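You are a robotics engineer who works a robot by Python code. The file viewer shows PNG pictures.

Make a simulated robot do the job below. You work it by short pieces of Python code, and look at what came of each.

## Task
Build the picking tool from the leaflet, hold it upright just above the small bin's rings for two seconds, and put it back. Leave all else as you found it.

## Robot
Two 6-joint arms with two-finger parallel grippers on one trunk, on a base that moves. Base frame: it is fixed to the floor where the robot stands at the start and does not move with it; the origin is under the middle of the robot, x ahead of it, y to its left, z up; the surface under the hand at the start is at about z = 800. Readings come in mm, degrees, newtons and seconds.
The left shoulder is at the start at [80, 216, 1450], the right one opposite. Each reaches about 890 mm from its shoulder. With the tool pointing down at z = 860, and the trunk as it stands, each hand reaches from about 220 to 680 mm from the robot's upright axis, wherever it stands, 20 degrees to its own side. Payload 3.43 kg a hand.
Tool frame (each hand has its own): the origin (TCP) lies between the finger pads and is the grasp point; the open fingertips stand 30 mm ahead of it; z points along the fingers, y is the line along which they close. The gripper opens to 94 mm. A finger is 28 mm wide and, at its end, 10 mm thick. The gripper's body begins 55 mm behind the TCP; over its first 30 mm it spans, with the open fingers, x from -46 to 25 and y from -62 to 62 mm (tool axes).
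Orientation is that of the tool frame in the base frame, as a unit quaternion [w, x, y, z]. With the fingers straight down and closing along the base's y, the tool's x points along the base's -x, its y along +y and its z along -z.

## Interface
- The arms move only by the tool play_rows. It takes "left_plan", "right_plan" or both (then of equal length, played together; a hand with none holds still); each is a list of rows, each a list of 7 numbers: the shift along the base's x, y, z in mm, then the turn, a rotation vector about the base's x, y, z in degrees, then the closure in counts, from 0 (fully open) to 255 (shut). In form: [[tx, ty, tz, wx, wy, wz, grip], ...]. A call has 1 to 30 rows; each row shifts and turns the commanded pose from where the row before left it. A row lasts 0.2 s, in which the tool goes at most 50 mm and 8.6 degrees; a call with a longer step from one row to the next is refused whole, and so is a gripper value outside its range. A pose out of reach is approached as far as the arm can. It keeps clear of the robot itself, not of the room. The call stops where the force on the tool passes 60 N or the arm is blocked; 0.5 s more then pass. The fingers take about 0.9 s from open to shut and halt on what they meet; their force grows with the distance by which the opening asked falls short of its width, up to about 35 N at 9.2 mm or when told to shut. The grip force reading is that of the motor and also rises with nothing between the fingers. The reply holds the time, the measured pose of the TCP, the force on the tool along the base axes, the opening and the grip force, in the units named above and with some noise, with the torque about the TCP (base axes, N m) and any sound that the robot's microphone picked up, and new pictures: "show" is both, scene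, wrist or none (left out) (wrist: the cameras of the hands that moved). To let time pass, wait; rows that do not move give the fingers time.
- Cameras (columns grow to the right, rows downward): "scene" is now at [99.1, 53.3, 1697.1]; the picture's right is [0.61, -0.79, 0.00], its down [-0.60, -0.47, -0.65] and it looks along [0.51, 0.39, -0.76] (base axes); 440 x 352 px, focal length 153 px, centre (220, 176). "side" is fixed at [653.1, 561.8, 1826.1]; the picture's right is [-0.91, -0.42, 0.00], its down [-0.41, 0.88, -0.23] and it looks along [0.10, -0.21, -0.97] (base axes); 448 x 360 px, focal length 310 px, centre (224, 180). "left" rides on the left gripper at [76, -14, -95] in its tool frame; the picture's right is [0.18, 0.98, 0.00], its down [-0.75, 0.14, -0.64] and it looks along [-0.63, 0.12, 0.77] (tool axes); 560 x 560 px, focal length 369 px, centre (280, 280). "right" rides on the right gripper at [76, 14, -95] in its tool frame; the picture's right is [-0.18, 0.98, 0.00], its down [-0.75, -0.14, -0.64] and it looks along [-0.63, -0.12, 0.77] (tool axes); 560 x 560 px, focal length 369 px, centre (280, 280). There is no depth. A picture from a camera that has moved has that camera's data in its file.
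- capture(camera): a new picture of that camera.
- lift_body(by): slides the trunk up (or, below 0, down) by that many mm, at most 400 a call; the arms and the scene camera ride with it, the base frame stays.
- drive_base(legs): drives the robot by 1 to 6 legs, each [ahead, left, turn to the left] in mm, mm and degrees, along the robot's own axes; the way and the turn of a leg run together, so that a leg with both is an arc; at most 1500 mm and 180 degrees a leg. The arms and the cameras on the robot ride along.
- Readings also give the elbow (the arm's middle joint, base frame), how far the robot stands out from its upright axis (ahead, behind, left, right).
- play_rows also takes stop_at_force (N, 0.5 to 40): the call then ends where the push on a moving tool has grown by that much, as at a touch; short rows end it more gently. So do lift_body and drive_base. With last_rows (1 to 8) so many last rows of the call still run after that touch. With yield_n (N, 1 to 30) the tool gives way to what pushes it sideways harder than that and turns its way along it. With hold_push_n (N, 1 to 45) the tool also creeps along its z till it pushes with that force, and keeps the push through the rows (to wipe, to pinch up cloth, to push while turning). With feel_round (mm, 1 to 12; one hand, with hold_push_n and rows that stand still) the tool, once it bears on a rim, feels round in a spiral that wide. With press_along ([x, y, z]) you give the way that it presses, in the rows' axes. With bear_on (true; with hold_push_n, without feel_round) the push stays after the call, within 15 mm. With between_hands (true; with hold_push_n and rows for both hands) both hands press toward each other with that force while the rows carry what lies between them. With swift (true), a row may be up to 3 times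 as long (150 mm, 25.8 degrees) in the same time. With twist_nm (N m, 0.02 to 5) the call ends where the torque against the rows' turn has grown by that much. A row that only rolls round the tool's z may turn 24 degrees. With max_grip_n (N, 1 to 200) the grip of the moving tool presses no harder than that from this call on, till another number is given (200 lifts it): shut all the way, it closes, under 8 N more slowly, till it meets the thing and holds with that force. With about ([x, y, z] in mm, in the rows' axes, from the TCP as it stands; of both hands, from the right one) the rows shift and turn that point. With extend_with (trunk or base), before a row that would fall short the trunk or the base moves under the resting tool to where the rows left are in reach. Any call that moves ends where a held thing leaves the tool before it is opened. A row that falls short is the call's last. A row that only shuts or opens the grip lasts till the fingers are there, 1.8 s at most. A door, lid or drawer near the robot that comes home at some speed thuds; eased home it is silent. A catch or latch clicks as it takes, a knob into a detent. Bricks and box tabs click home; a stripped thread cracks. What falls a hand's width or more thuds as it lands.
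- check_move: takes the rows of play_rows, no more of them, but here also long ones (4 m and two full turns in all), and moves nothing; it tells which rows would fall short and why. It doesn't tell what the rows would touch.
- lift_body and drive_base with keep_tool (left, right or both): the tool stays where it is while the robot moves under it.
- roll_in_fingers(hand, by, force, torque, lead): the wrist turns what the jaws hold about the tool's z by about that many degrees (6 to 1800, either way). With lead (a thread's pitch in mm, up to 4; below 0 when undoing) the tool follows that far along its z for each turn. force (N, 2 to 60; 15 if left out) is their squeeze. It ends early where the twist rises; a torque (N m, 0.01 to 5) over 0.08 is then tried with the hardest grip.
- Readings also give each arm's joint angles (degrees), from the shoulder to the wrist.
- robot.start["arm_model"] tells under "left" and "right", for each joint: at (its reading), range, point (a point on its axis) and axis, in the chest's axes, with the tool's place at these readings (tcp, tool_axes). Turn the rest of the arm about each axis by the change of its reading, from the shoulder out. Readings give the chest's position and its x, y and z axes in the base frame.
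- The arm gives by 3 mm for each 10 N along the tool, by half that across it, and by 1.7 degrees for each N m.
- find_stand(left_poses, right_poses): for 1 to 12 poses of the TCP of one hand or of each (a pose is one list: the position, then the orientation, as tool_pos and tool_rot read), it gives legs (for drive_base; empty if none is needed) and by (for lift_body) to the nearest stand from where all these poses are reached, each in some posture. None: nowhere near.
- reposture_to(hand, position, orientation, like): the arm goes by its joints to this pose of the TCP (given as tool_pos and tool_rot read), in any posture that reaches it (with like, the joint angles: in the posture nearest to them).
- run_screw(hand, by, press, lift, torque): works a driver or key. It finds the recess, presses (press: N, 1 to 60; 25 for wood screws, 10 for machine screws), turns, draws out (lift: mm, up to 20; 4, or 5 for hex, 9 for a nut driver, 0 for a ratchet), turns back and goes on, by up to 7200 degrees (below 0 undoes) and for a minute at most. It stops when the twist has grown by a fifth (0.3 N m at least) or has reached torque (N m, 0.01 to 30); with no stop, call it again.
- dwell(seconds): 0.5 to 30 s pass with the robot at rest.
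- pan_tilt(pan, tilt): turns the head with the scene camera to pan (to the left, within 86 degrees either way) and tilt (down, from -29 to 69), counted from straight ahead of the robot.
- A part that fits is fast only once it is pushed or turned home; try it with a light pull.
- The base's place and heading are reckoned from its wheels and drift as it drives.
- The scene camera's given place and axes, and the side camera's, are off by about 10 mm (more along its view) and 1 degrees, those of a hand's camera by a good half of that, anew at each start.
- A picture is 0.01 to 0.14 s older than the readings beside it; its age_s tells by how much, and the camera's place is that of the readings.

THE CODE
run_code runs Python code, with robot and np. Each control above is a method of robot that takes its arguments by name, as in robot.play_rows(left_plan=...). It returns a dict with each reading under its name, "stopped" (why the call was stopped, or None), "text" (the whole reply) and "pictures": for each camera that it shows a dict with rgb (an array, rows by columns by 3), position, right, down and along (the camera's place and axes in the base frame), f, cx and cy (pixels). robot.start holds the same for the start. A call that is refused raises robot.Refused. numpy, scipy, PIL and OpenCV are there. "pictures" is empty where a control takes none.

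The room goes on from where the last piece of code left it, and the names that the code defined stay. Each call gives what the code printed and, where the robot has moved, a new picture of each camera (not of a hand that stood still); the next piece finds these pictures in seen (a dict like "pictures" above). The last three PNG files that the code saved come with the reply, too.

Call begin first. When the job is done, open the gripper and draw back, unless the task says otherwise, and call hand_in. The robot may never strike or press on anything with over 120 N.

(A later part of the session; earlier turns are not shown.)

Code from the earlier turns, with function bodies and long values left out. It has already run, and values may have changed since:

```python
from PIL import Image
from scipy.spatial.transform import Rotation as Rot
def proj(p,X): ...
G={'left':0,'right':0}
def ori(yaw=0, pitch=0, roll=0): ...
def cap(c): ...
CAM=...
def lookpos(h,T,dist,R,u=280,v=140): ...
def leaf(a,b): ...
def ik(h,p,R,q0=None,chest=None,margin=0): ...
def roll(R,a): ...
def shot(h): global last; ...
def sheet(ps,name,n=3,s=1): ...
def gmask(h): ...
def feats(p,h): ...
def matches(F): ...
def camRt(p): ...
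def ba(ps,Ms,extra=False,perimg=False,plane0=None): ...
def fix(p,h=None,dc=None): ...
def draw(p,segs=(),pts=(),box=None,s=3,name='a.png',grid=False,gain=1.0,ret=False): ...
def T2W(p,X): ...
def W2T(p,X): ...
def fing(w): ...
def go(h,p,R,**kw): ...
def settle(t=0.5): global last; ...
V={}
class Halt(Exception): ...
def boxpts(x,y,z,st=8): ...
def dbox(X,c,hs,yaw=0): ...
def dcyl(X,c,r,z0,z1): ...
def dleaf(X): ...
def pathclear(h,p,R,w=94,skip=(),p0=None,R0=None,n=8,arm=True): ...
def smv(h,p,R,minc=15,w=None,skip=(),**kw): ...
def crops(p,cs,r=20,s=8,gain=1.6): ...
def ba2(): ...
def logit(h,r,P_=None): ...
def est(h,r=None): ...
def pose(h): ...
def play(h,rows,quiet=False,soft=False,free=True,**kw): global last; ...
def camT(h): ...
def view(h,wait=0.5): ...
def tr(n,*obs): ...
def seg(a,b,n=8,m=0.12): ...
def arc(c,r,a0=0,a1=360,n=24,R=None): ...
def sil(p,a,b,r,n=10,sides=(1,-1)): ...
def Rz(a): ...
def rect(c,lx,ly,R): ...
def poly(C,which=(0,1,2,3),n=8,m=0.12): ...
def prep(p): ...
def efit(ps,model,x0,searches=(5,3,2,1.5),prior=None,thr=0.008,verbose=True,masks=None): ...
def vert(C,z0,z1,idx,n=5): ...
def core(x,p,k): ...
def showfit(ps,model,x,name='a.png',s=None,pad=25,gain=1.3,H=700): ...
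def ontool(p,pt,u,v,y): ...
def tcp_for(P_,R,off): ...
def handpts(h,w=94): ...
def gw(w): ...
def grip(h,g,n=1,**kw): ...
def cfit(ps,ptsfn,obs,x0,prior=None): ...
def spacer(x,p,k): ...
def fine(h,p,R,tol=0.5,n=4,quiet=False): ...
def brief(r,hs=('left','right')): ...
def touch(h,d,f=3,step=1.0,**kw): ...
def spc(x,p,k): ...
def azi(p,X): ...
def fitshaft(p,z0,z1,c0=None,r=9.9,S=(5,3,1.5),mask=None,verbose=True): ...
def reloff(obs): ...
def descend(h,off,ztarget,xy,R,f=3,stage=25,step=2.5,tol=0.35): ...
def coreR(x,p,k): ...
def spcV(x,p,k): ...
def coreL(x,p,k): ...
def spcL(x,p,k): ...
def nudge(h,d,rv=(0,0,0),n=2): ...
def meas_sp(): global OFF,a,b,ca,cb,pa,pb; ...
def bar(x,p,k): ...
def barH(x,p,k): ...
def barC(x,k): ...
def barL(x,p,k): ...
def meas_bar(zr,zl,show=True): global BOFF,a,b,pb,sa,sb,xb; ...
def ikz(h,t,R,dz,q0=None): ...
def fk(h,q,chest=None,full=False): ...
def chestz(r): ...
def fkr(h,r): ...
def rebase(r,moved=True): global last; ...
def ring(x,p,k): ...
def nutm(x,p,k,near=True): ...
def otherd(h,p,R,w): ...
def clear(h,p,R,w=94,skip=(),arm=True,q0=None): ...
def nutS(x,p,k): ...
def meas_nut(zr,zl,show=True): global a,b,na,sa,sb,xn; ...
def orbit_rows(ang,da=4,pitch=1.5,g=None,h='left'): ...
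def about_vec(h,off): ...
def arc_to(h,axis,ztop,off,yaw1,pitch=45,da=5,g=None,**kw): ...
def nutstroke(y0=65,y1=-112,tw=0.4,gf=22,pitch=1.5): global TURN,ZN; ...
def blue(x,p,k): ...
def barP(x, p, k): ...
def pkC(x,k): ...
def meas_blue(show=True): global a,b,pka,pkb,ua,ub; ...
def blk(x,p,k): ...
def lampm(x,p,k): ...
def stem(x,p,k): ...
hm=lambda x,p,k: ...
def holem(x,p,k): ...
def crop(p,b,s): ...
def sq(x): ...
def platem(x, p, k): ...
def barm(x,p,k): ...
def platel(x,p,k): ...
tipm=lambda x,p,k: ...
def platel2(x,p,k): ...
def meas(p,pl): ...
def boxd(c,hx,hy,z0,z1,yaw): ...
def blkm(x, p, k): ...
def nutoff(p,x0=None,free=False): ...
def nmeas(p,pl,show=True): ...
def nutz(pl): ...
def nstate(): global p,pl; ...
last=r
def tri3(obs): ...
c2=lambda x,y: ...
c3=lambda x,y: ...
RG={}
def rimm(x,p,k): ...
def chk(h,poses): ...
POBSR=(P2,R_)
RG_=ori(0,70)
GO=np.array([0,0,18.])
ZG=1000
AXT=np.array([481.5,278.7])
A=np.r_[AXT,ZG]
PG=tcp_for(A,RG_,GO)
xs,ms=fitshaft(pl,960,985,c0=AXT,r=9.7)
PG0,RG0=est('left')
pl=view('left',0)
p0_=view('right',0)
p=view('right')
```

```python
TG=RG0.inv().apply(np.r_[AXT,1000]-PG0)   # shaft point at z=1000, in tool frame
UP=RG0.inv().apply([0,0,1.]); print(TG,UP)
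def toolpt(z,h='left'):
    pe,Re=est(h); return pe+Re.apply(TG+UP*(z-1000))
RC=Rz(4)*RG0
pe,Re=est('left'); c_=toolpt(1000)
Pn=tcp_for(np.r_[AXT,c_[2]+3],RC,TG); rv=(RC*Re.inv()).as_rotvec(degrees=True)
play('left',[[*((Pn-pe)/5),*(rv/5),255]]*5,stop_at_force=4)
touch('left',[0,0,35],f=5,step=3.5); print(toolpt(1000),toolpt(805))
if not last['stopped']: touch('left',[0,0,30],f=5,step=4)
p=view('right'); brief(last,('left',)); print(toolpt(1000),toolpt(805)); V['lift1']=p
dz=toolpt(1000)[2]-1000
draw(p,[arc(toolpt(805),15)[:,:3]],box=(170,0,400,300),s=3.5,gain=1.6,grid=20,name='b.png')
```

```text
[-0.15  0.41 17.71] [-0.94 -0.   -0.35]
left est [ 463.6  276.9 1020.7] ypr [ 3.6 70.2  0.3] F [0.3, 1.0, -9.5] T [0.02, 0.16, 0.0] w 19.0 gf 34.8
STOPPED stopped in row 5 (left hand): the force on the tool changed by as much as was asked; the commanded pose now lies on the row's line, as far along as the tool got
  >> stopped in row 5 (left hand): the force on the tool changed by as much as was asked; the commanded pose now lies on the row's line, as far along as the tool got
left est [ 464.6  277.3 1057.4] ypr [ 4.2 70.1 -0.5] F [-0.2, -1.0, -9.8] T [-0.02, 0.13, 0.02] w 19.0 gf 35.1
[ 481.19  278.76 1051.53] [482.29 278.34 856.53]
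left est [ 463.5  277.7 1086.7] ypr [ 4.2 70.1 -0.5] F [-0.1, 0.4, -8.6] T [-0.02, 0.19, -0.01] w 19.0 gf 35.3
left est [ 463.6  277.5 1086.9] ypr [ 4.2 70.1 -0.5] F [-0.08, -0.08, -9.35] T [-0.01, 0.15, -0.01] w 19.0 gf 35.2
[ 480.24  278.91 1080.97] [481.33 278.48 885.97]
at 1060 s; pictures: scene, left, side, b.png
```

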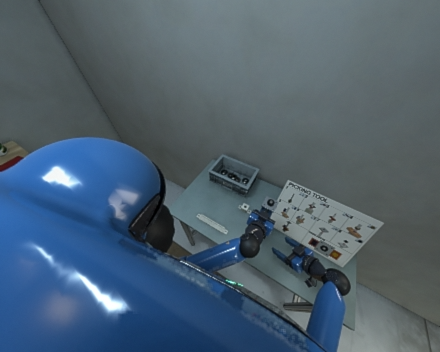

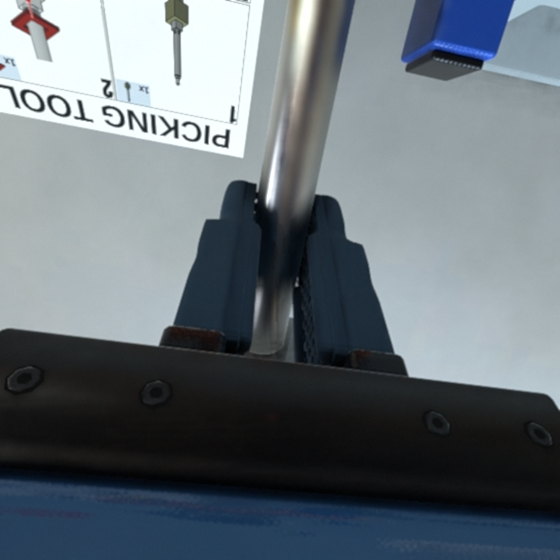

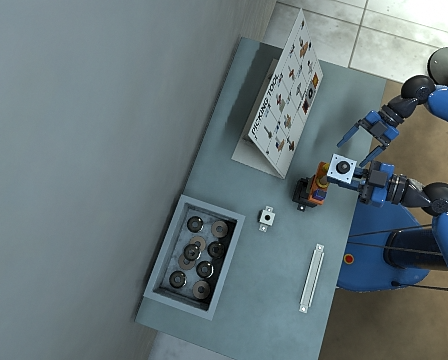

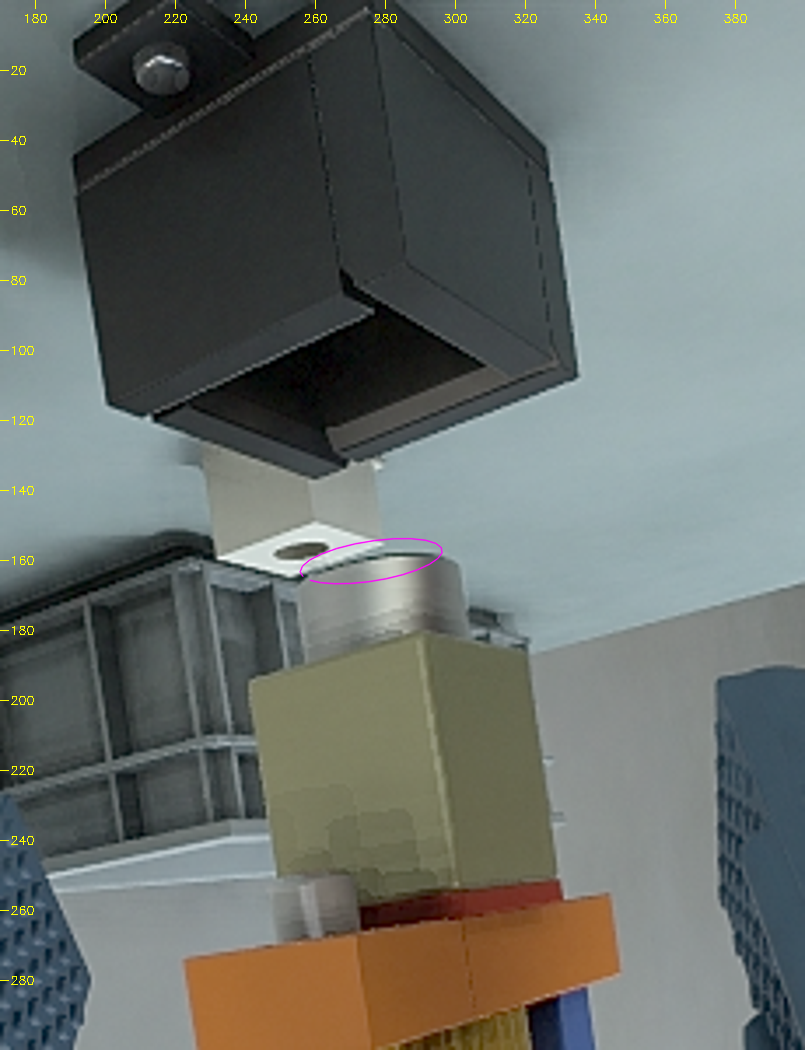

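```python
def corem(x,p,k):
    # x: cx,cy,z(core top), yaw, rx, ry, body h, foot h, foot r
    R_=Rot.from_euler('xy',x[4:6],degrees=True)*Rz(x[3]);u_=R_.apply([0,0,1]);c=x[:3]
    T=rect(c,44,44,R_);B=T-u_*x[6];v=p['position'][:2]-c[:2];a0=np.degrees(np.arctan2(v[1],v[0]))
    Rn=Rot.from_euler('xy',x[4:6],degrees=True)
    return np.vstack([seg(T[i],B[i],8) for i in (0,1,3)]+[seg(B[0],B[1],8),seg(B[0],B[3],8),arc(c-u_*(x[6]+x[7]),x[8]-0.3,a0-60,a0+60,12,R=Rn),sil(p,c-u_*(x[6]+x[7]-2),c-u_*(x[6]+6),x[8],4),sil(p,c+u_*45,c+u_*85,9.55,8)])
xc=efit([p],corem,np.r_[toolpt(875),6,0,0,50,17,18],searches=(6,4,2,1.5),prior=[1.5,1.5,.01,4,2,.5,5,5,3]); showfit([p],corem,xc,gain=1.6,name='b.png')
print('foot bottom, in holder terms',875-xc[6]-xc[7])
pl=view('left',0)
Image.fromarray(np.hstack([draw(q,box=(380,0,540,110),s=4.5,gain=1.3,grid=20,ret=True) for q in (V['grip_pl'],pl)])).save('a.png')
```

```text
fit [482.95 283.76 955.97   6.81   0.13  -0.09  49.3   18.63  17.97] med 0.25 n 85
foot bottom, in holder terms 807.0731133601871
at 1060 s; pictures: b.png, a.png
```

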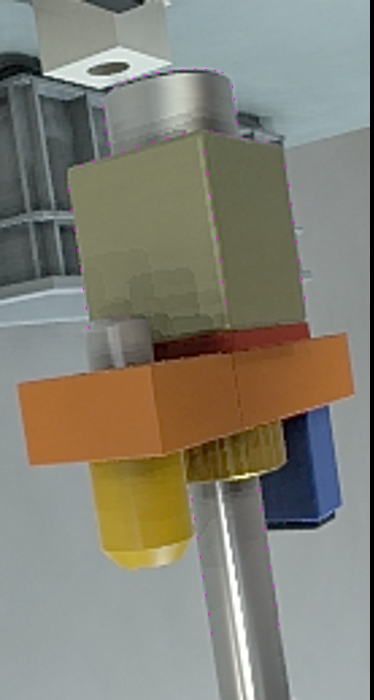

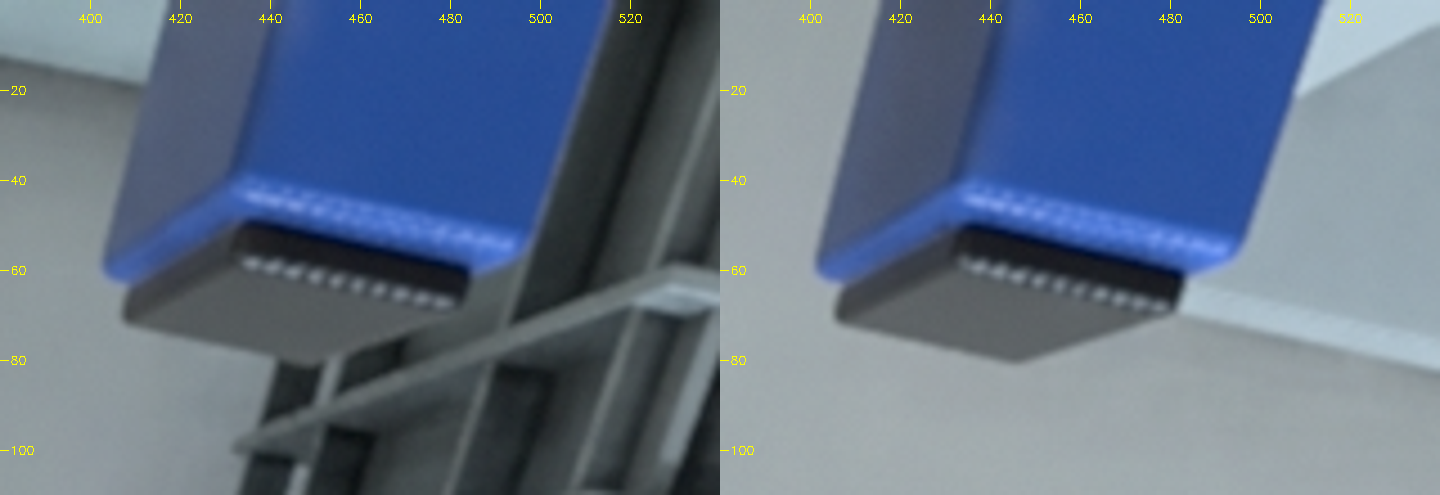

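```python
ZF=807.5; FOOT=TG+UP*(ZF-1000)
def glide(h,P_,R_,vmax=14,**kw):
    p0,R0=est(h); d=np.array(P_)-p0; rv=(R_*R0.inv()).as_rotvec(degrees=True)
    n=int(min(28,max(4,np.ceil(np.linalg.norm(d)/vmax*1.57))))
    s=np.diff((1-np.cos(np.linspace(0,np.pi,n+1)))/2)
    rows=[[*map(float,d*k),*map(float,rv*k),G[h]] for k in s]+[[0]*6+[G[h]]]*2
    t=robot.check_move(**{h+'_plan':rows})['text']
    if not t.startswith('every row'): raise Halt(t)
    return play(h,rows,**kw)
RC=Rz(4)*RG0
glide('left',tcp_for((482,279,955),RC,FOOT),RC); print(toolpt(ZF))
P_=tcp_for((720,604,955),RC,FOOT); print(pathclear('left',P_,RC,19,skip=('shaft','plate','topnut','bar','nut','blue','lamphead','core')))
glide('left',P_,RC,vmax=22); print(toolpt(ZF)); settle(1); brief(last,('left',)); print(toolpt(ZF),last['left_joint angles'])
pl=view('left',0)
Image.fromarray(np.hstack([draw(q,box=(380,0,540,110),s=4.5,gain=1.3,grid=20,ret=True) for q in (V['grip_pl'],pl)])).save('a.png')
```

```text
left est [ 466.1  278.1 1153. ] ypr [ 4.  69.8 -0.1] F [0.61, 0.2, -9.78] T [-0.03, 0.14, 0.0] w 19.0 gf 35.1
[482.66 279.56 954.54]
(99.1, 'arm', 'topnut', np.float64(0.25))
left est [ 701.7  601.3 1152.8] ypr [ 4.3 69.4 -0.2] F [0.18, 0.15, -9.31] T [0.0, 0.14, 0.02] w 19.0 gf 35.0
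[716.89 602.64 954.24]
left est [ 703.1  601.8 1153.9] ypr [ 4.3 69.4 -0.2] F [0.09, 0.04, -9.28] T [-0.01, 0.12, 0.02] w 19.1 gf 35.1
[718.28 603.2  955.26] [22.6, 20.1, 0.0, 94.5, 23.1, -48.4, -22.3]
at 1070 s; pictures: scene, left, side, a.png
```

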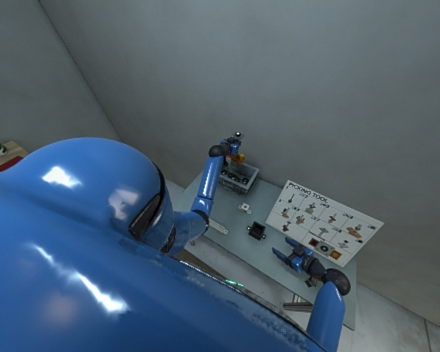

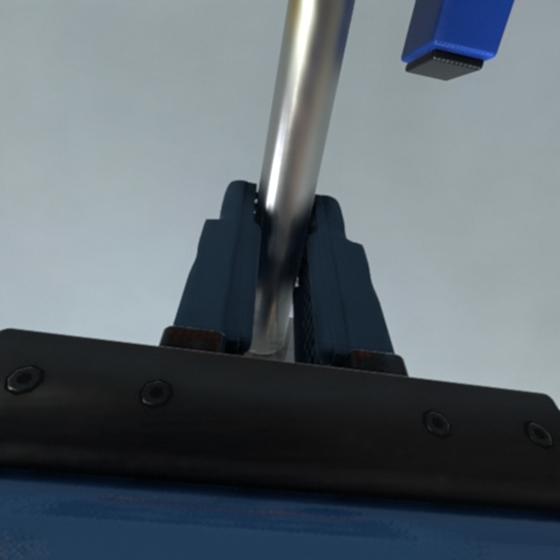

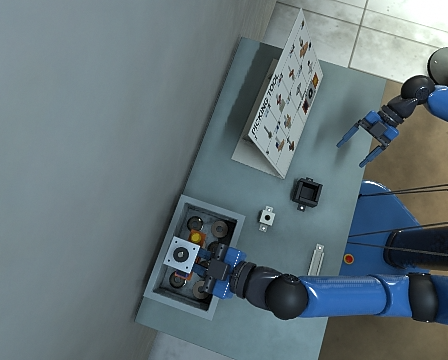

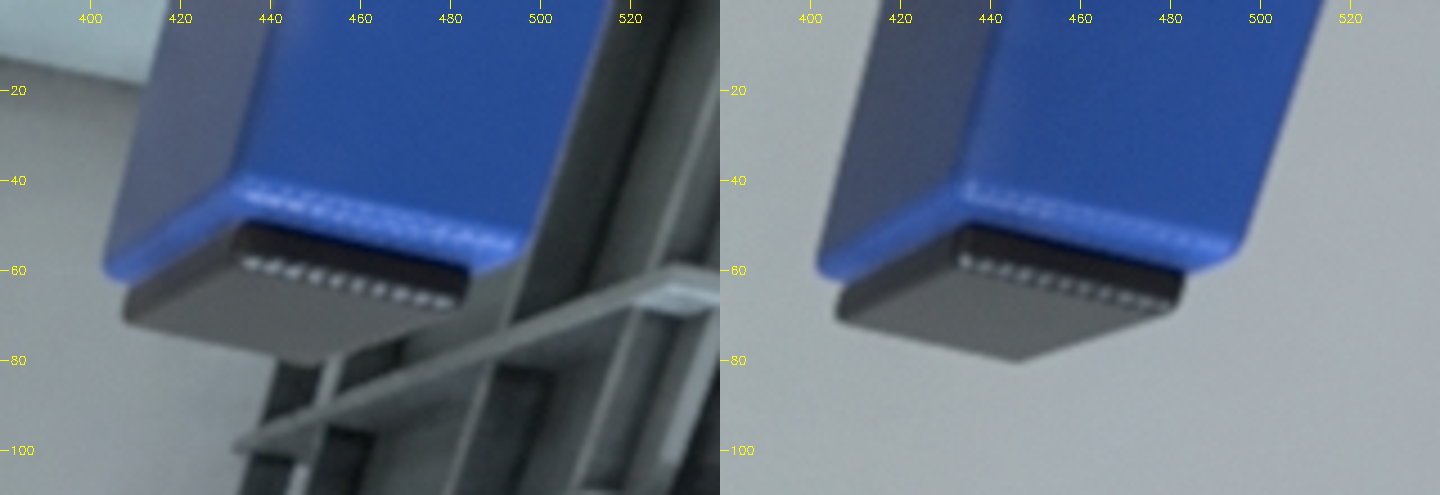

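```python
SK=('shaft','plate','topnut','bar','nut','blue','lamphead','core')
R_=ori(52,28); P2=lookpos('right',(725,604,835),500,R_,275,150); print(P2,P2+R_.apply(CAM['right']['pos']),clear('right',P2,R_,skip=SK)[:3],ik('right',P2,R_))
smv('right',(450,170,1080),ori(60,40),skip=SK,step=25)
smv('right',P2,R_,skip=SK,step=25)
p=view('right'); V['hold_obs0']=p
c=proj(p,(722,604,870))
draw(p,[arc(toolpt(ZF),18)[:,:3],arc(RG['top'][0],10)[:,:3]],box=(c[0]-120,c[1]-110,c[0]+120,c[1]+130),s=4,gain=1.7,grid=20,name='b.png')
```

```text
[ 545.45  415.59 1119.99] [ 465.65  336.19 1168.19] [(87.5, 'hand', 'other hand'), (102.9, 'arm', 'topnut'), (145.4, 'arm', 'shaft')] (array([-41.94,  36.29,   0.  ,  81.72,   4.71, -90.39,  -8.86]), 3.974126658683885e-12)
right est [ 449.   167.9 1078.8] ypr [59.3 40.   0.3] F [-0.7, -0.2, 0.5] T [0.0, -0.02, -0.01] w 74.4 gf 0.0
right est [ 547.6  419.8 1117.2] ypr [51.8 28.  -0.1] F [-0.1, -0.3, -0.7] T [0.03, 0.0, 0.0] w 74.4 gf 0.1
at 1076 s; pictures: scene, right, side, b.png
```

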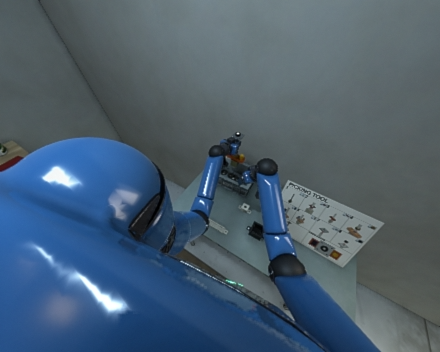

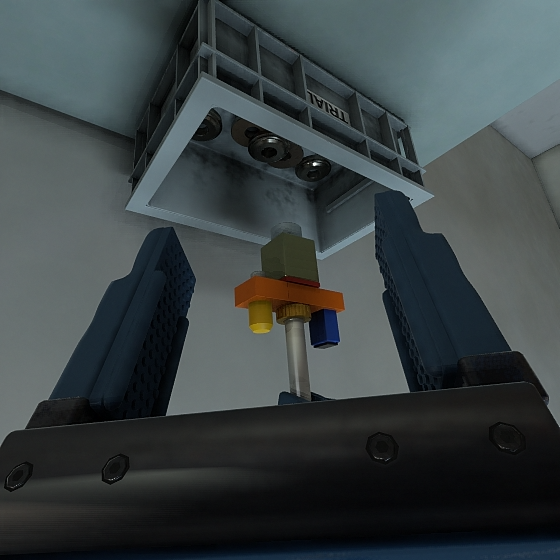

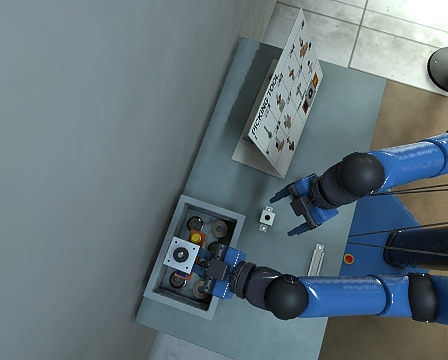

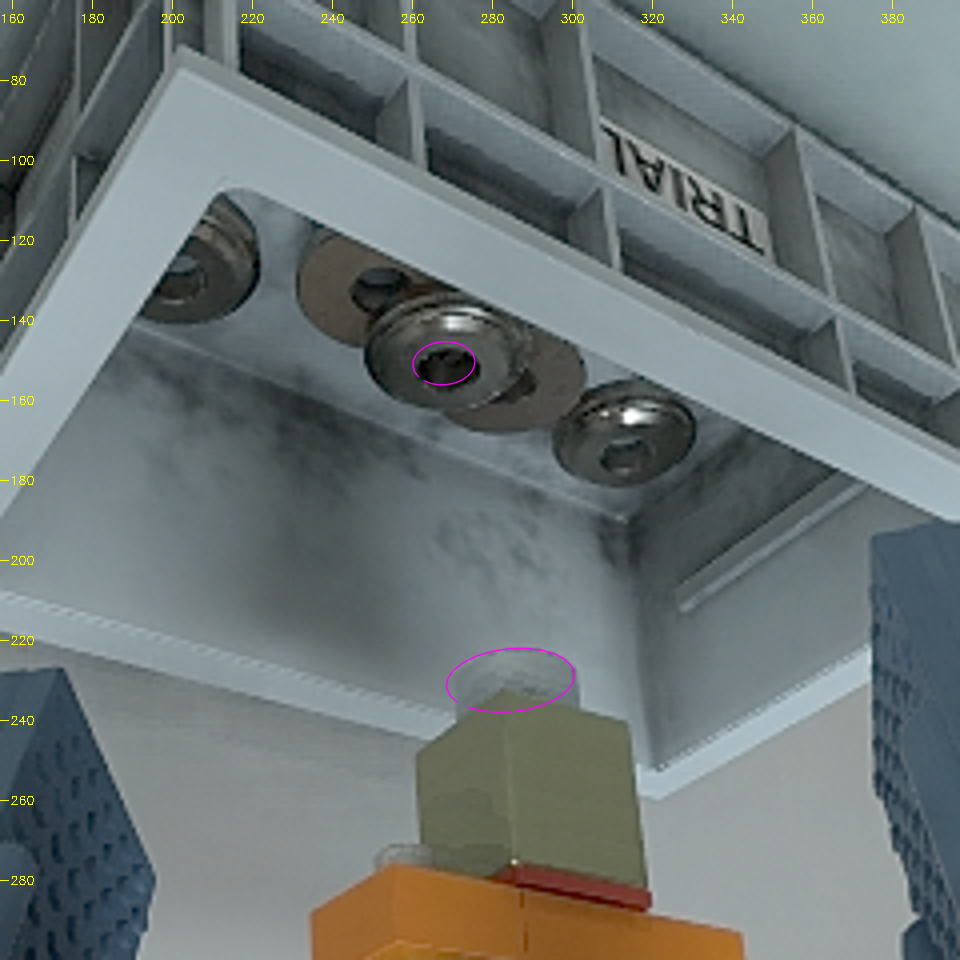

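```python
HXY=np.array([724,604.5])
print(otherd('left',tcp_for(np.r_[HXY,843],RC,FOOT),RC,19))
glide('left',tcp_for(np.r_[HXY,880],RC,FOOT),RC,vmax=10); print(toolpt(ZF))
ok=descend('left',FOOT,843.5,HXY,RC,f=3,stage=14,step=2.5)
p=view('right'); V['hold_obs1']=p; brief(last,('left',)); print(ok,toolpt(ZF),last['time_s'])
c=proj(p,(722,604,850))
draw(p,[arc(toolpt(ZF),18)[:,:3],arc(RG['top'][0],10)[:,:3]],box=(c[0]-80,c[1]-60,c[0]+80,c[1]+100),s=6,gain=1.7,grid=20,name='b.png')
```

```text
77.74251520977808
left est [ 707.3  603.3 1076.9] ypr [ 4.7 70.  -0.4] F [-0.1, 0.08, -9.19] T [0.0, 0.18, 0.06] w 19.1 gf 35.1
[724.45 604.75 878.48]
part [724.87 604.16 866.48] F [-0.6, -0.8, -9.6]
part [724.22 604.88 852.53] F [0.2, -0.7, -9.0]
part [725.62 604.43 842.35] F [-0.2, -0.1, -10.8]
left est [ 708.5  602.7 1041.3] ypr [ 4.5 70.  -0.2] F [0.07, -0.03, -9.25] T [0.02, 0.17, -0.06] w 19.1 gf 35.5
True [725.65 604.27 842.91] 1083.7
at 1084 s; pictures: scene, left, side, b.png
```

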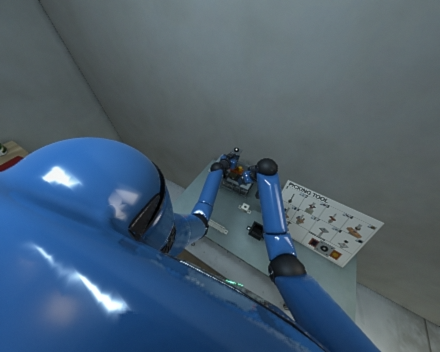

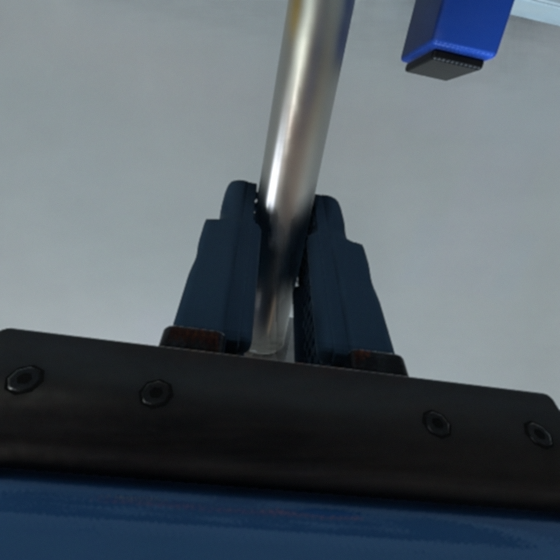

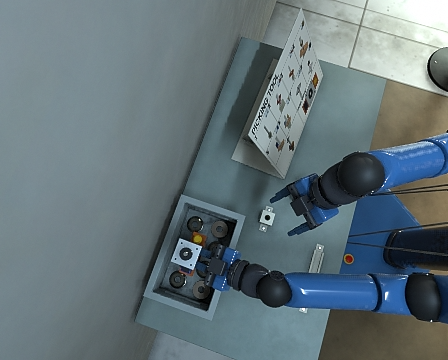

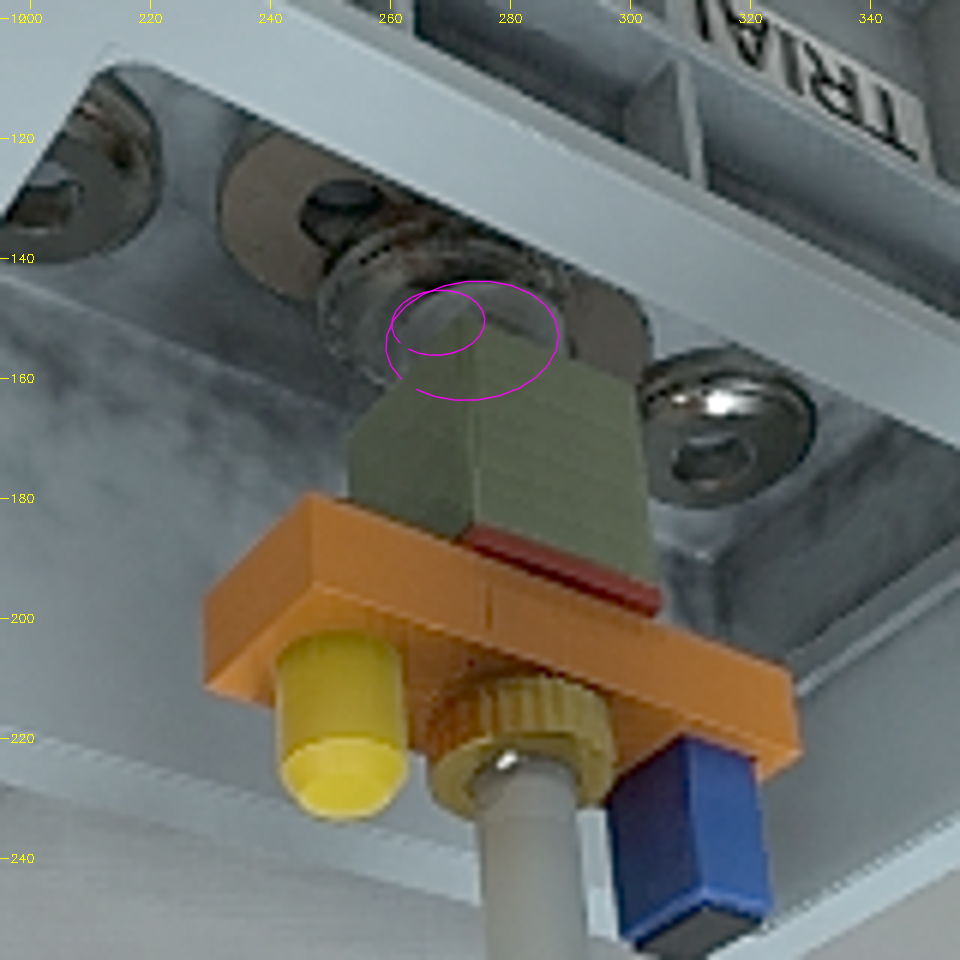

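```python
t0=last['time_s']; settle(3.0); brief(last,('left',)); print(last['time_s']-t0,toolpt(ZF))
pe,Re=est('left'); print('lean',np.degrees(np.arccos(Re.apply(UP)[2])))
p=view('right',0); V['hold_obs2']=p
c=proj(p,(722,604,850))
draw(p,box=(c[0]-80,c[1]-60,c[0]+80,c[1]+100),s=6,gain=1.7,grid=20,name='b.png')
```

```text
left est [ 708.5  602.7 1041.3] ypr [ 4.5 70.  -0.2] F [-0.05, 0.15, -9.31] T [0.02, 0.15, -0.02] w 19.1 gf 35.2
3.0 [725.65 604.27 842.91]
lean 0.15965817879718738
at 1087 s; pictures: scene, side, b.png
```

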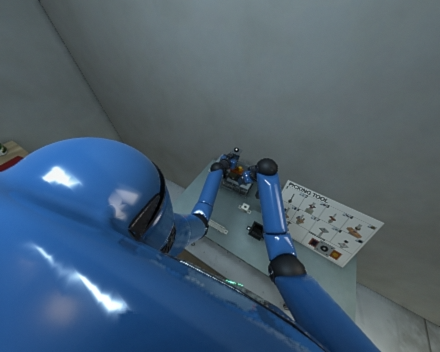

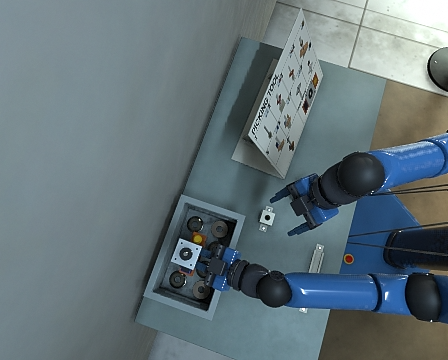

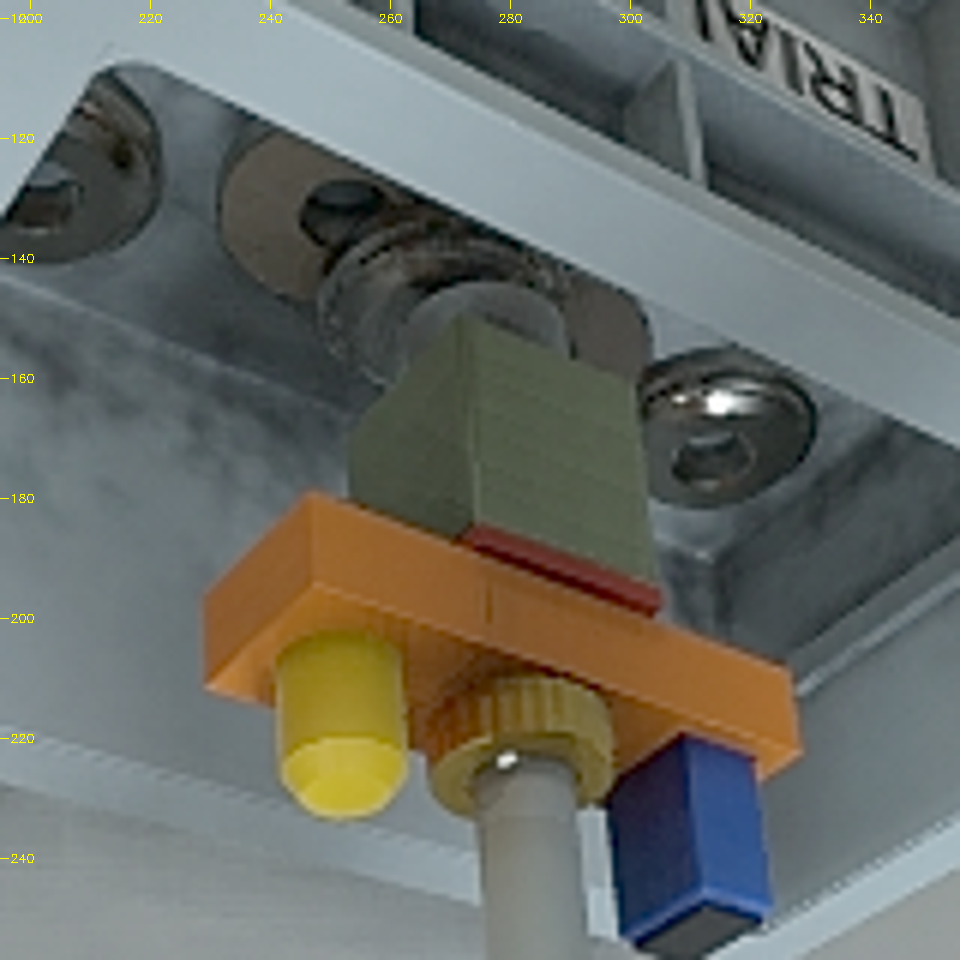

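```python
touch('left',[0,0,20],f=4,step=3)
glide('left',tcp_for((720,604,955),RC,FOOT),RC,vmax=12); print(toolpt(ZF))
p=view('right'); brief(last,('left',))
Image.fromarray(np.hstack([draw(q,box=(180,90,350,250),s=4.5,gain=1.7,ret=True) for q in (V['hold_obs0'],p)])).save('b.png')
```

```text
left est [ 707.6  601.4 1061.2] ypr [ 4.5 70.  -0.2] F [0.1, 0.7, -9.7] T [-0.03, 0.18, -0.01] w 19.1 gf 35.0
left est [ 702.5  603.6 1154.8] ypr [ 4.5 70.  -0.2] F [0.07, -0.36, -9.19] T [-0.01, 0.16, -0.01] w 19.1 gf 34.8
[719.66 605.21 956.34]
left est [ 702.5  603.6 1154.8] ypr [ 4.5 70.  -0.2] F [0.18, 0.11, -9.35] T [-0.01, 0.15, 0.01] w 19.1 gf 34.7
at 1092 s; pictures: scene, left, side, b.png
```

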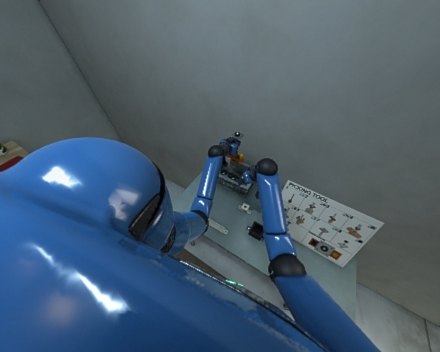

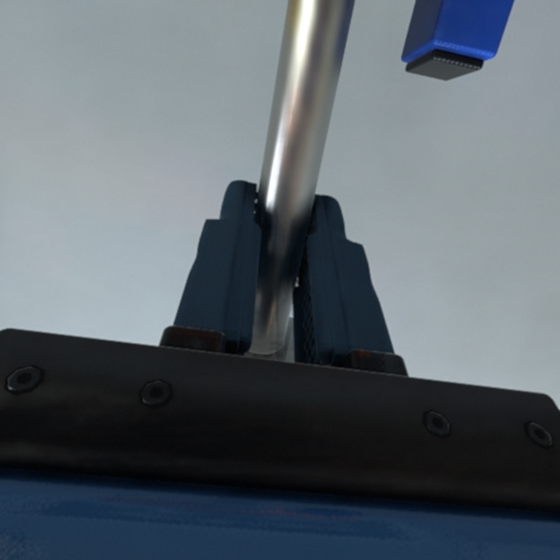

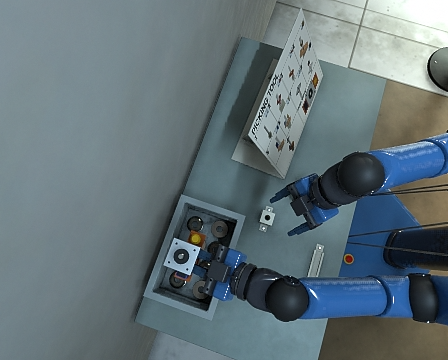

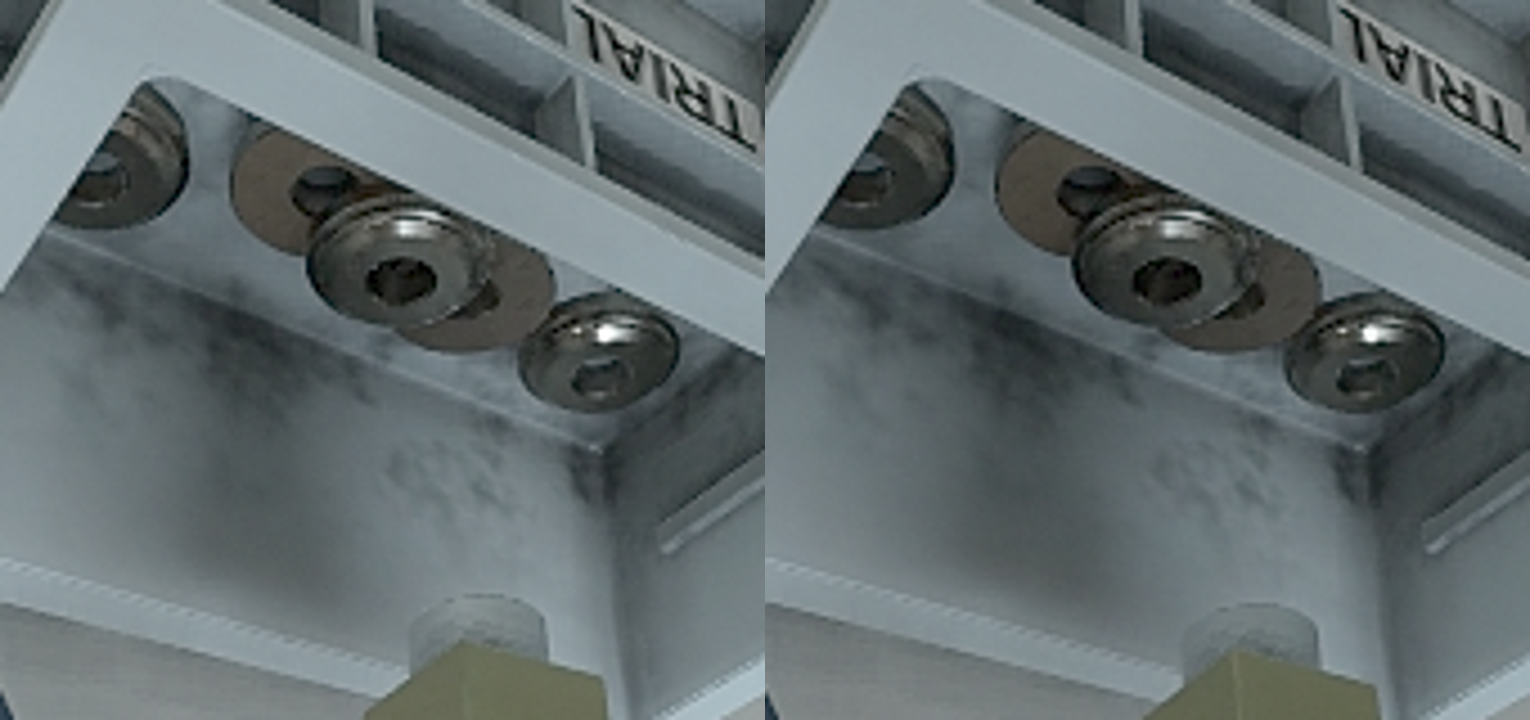

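```python
smv('right',(450,170,1080),ori(60,40),skip=SK,step=25)
smv('right',*POBSR,skip=SK,step=25); fine('right',*POBSR)
P_=tcp_for((482,279,955),RC,FOOT); print(pathclear('left',P_,RC,19,skip=SK))
glide('left',P_,RC,vmax=22); print(toolpt(ZF))
glide('left',tcp_for((481.5,278.7,875),RC,FOOT),RC,vmax=10); print(toolpt(ZF))
fine('left',tcp_for((481.5,278.7,868),RC,FOOT),RC,tol=0.6,n=3)
p=view('right'); pl=view('left',0); print(toolpt(ZF),toolpt(1000))
xc=efit([p],corem,np.r_[toolpt(875),6,0,0,49.3,18.6,18],searches=(6,4,2,1.5),prior=[1.5,1.5,.01,4,2,.5,5,5,3])
draw(p,[arc(toolpt(ZF),18)[:,:3]],box=(170,0,400,300),s=3.5,gain=1.6,grid=20,name='b.png')
Image.fromarray(np.hstack([draw(q,box=(380,0,540,110),s=4.5,gain=1.3,grid=20,ret=True) for q in (V['grip_pl'],pl)])).save('a.png')
```

```text
right est [ 447.9  168.5 1082.7] ypr [60.1 40.  -0.2] F [-0.4, 0.0, 0.0] T [0.02, -0.01, -0.03] w 74.4 gf 0.1
right est [420.9 138.6 969.2] ypr [69.5 52.2  0.3] F [0.9, -0.5, -0.7] T [0.03, -0.01, 0.01] w 74.4 gf 0.0
right est [421.6 137.4 971.8] ypr [70.2 52.  -0.3] F [0.1, -0.4, -0.8] T [0.0, -0.01, 0.03] w 74.4 gf 0.1
(99.7, 'arm', 'topnut', np.float64(0.62))
left est [ 464.2  277.  1152.5] ypr [ 4.5 69.7 -0.1] F [-0.01, 0.19, -9.12] T [-0.02, 0.12, -0.02] w 19.1 gf 35.5
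[480.43 278.73 954.03]
left est [ 464.6  275.3 1073.3] ypr [ 4.3 69.7  0.2] F [-0.28, -0.19, -9.34] T [-0.01, 0.17, -0.02] w 19.1 gf 34.7
[480.87 277.38 874.78]
left est [ 465.5  278.  1066.7] ypr [ 4.1 69.9  0.4] F [0.2, 0.9, -9.0] T [-0.01, 0.17, 0.02] w 19.1 gf 35.0
[482.17 280.87 867.62] [ 481.67  280.07 1060.11]
fit [482.6  282.64 935.12   8.29   0.69  -0.05  48.95  18.43  17.42] med 0.21 n 85
at 1111 s; pictures: scene, right, left, side, b.png, a.png
```

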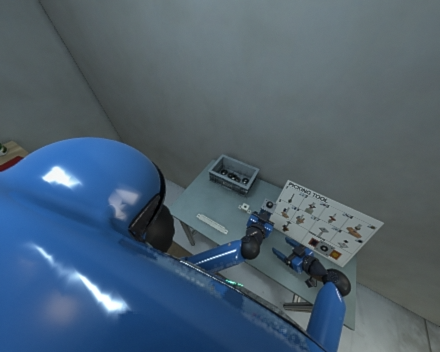

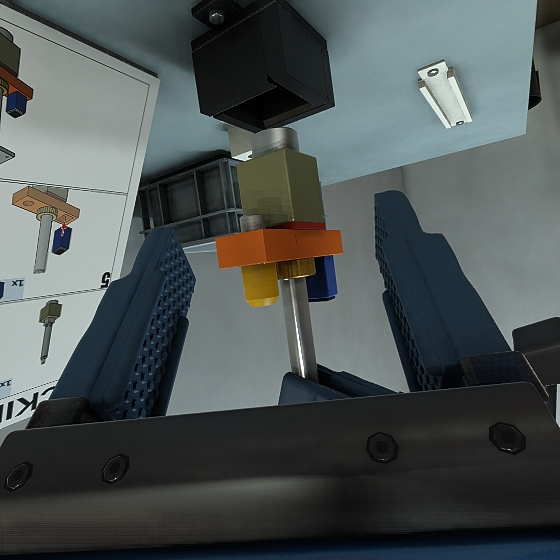

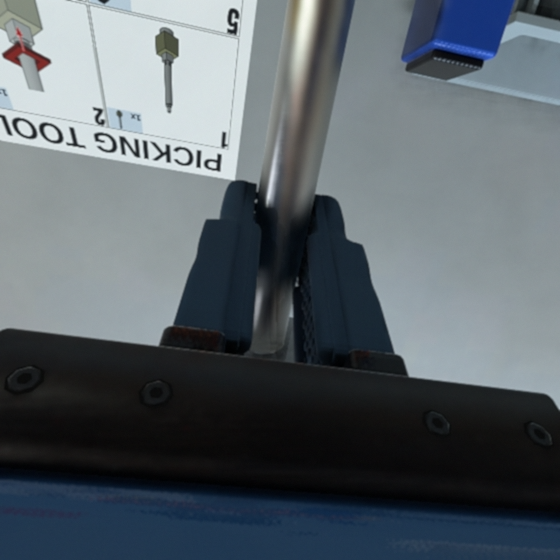

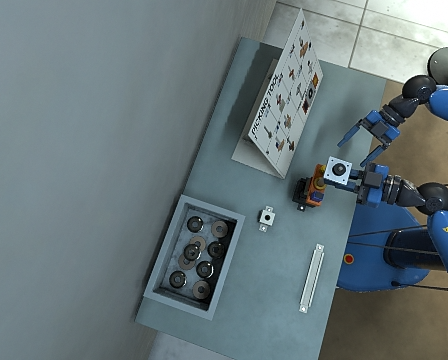

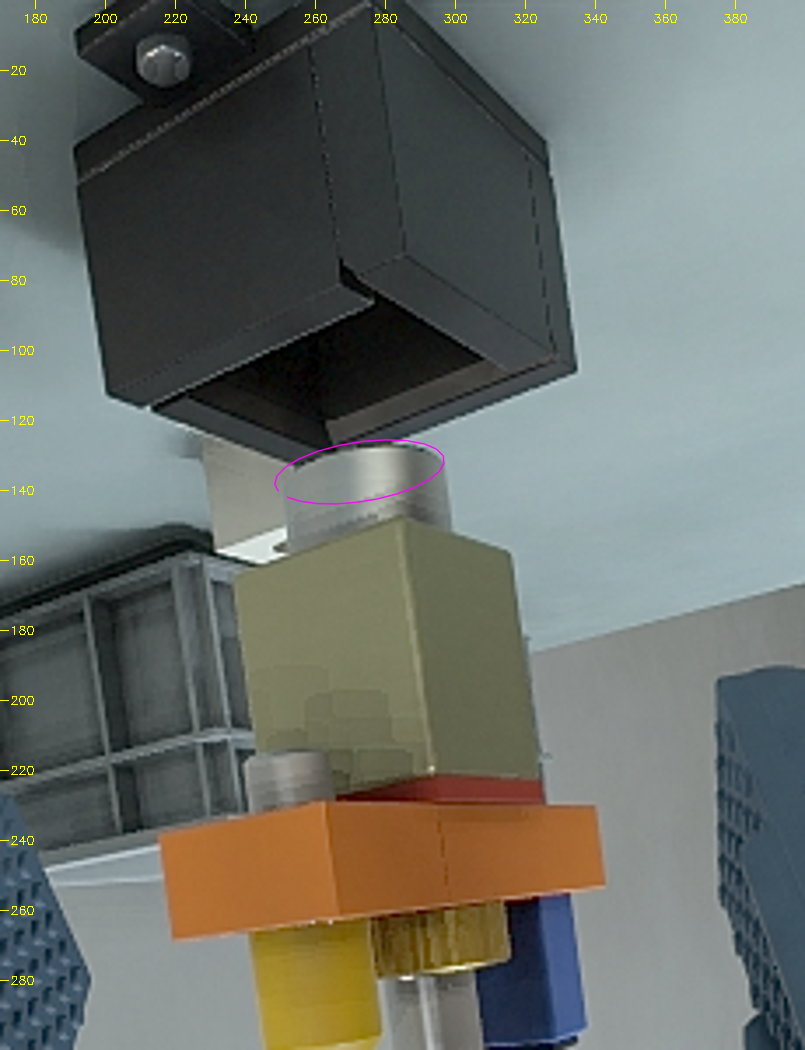

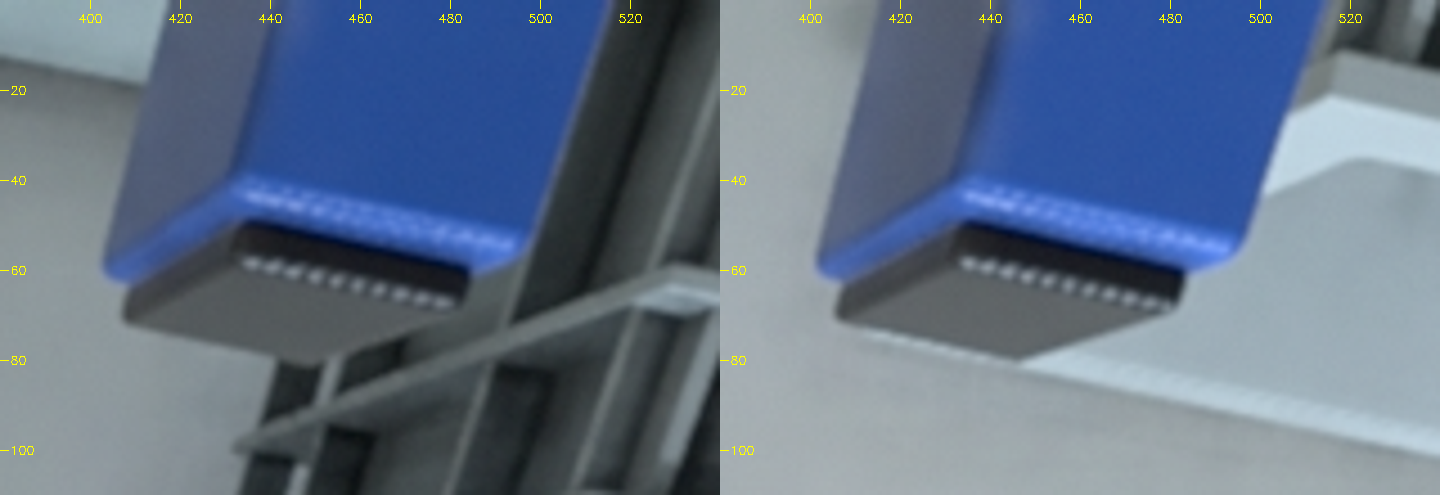

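```python
RC2=Rz(3.2)*RG0
ok=descend('left',FOOT,820,(481.9,278.4),RC2,f=3.5,stage=10,step=2)
p=view('right'); brief(last,('left',)); print(ok,toolpt(ZF),toolpt(1000))
draw(p,box=(170,0,400,260),s=3.5,gain=1.6,grid=20,name='b.png')
```

```text
part [480.13 275.38 858.5 ] F [0.5, -0.5, -10.2]
part [481.98 278.34 846.68] F [0.2, 0.4, -9.1]
part [481.83 278.45 836.38] F [0.0, -0.6, -9.5]
part [481.23 278.88 827.45] F [0.7, -0.5, -9.8]
part [480.93 278.88 819.06] F [0.4, 0.2, -9.7]
left est [ 464.9  277.3 1017.6] ypr [ 3.1 69.6  0.4] F [-0.36, 0.2, -9.63] T [-0.03, 0.15, 0.0] w 19.1 gf 35.1
True [480.92 279.22 819.06] [ 481.47  278.71 1011.56]
at 1118 s; pictures: scene, left, side, b.png
```

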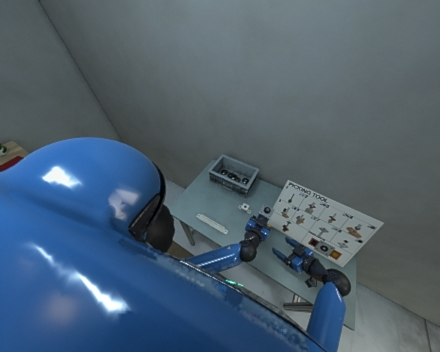

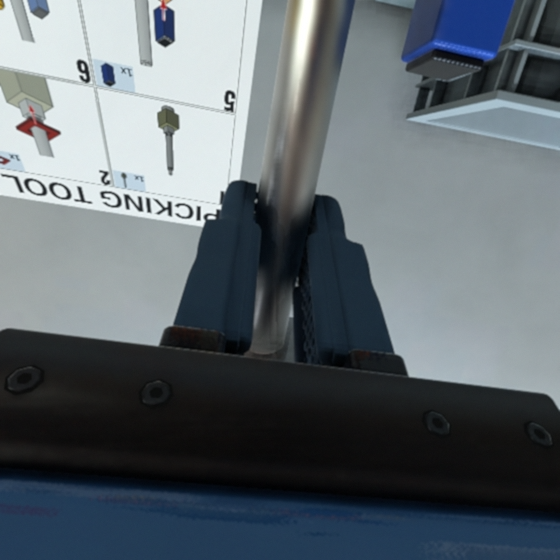

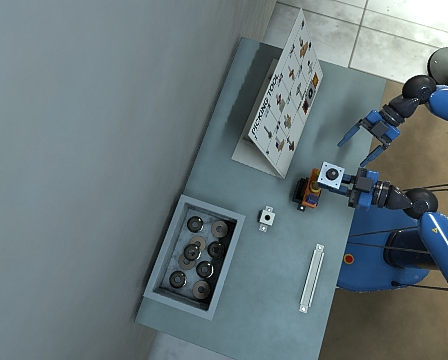

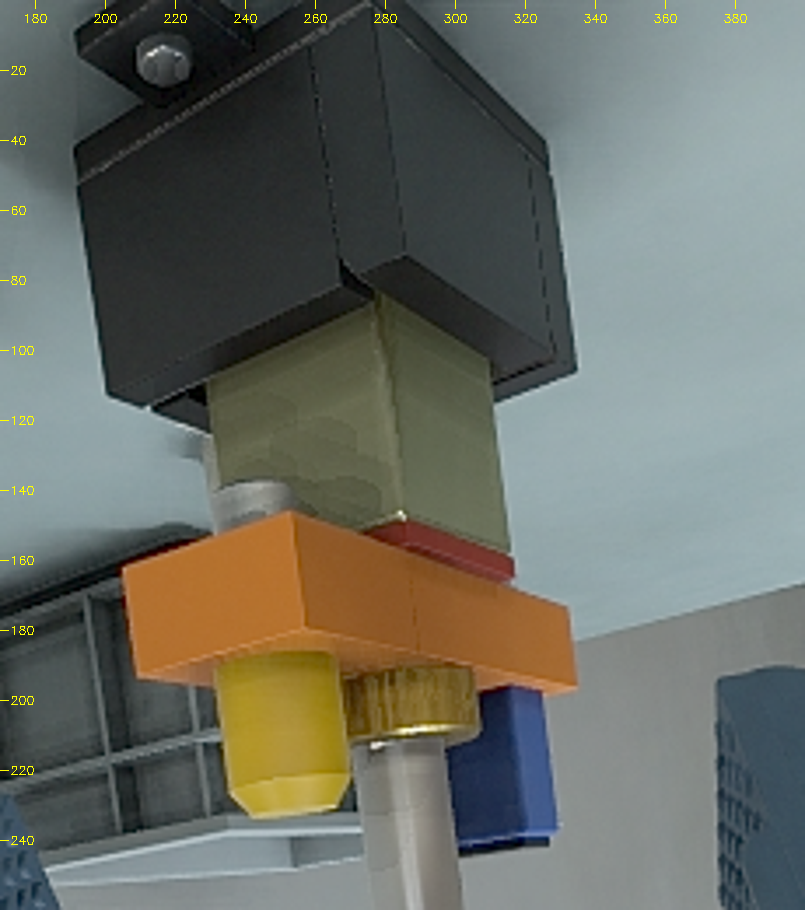

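```python
touch('left',[0.3,-0.2,-16],f=6,step=1.0); settle(); brief(last,('left',)); print(toolpt(ZF))
for i in range(5):
    fz=last['left_mean force'][2]
    if fz>-1.2: break
    nudge('left',[0,0,max(-1.5,0.25*fz)]); settle(); brief(last,('left',))
print(toolpt(ZF))
p=view('right',0)
Image.fromarray(np.hstack([draw(q,box=(170,0,400,420),s=2.4,gain=1.6,grid=20,ret=True) for q in (V['pre_lift'],p)])).save('b.png')
```

```text
left est [ 465.6  277.3 1005.5] ypr [ 3.1 69.7  0.3] F [-0.1, 0.3, -6.2] T [0.03, 0.15, 0.01] w 19.1 gf 35.3
STOPPED stopped in row 17 (left hand): the force on the tool changed by as much as was asked; the commanded pose now lies on the row's line, as far along as the tool got
  >> stopped in row 17 (left hand): the force on the tool changed by as much as was asked; the commanded pose now lies on the row's line, as far along as the tool got
left est [ 466.5  276.9 1006.7] ypr [ 3.  69.5  0.3] F [-0.8, 0.18, -6.5] T [0.0, 0.23, -0.01] w 19.1 gf 35.0
[482.2  278.64 808.18]
left est [ 466.2  276.7 1006. ] ypr [ 2.9 70.   0.5] F [-1.61, 0.49, 3.13] T [0.06, 0.1, 0.01] w 19.1 gf 35.0
[483.31 278.9  807.6 ]
at 1124 s; pictures: scene, left, side, b.png
```

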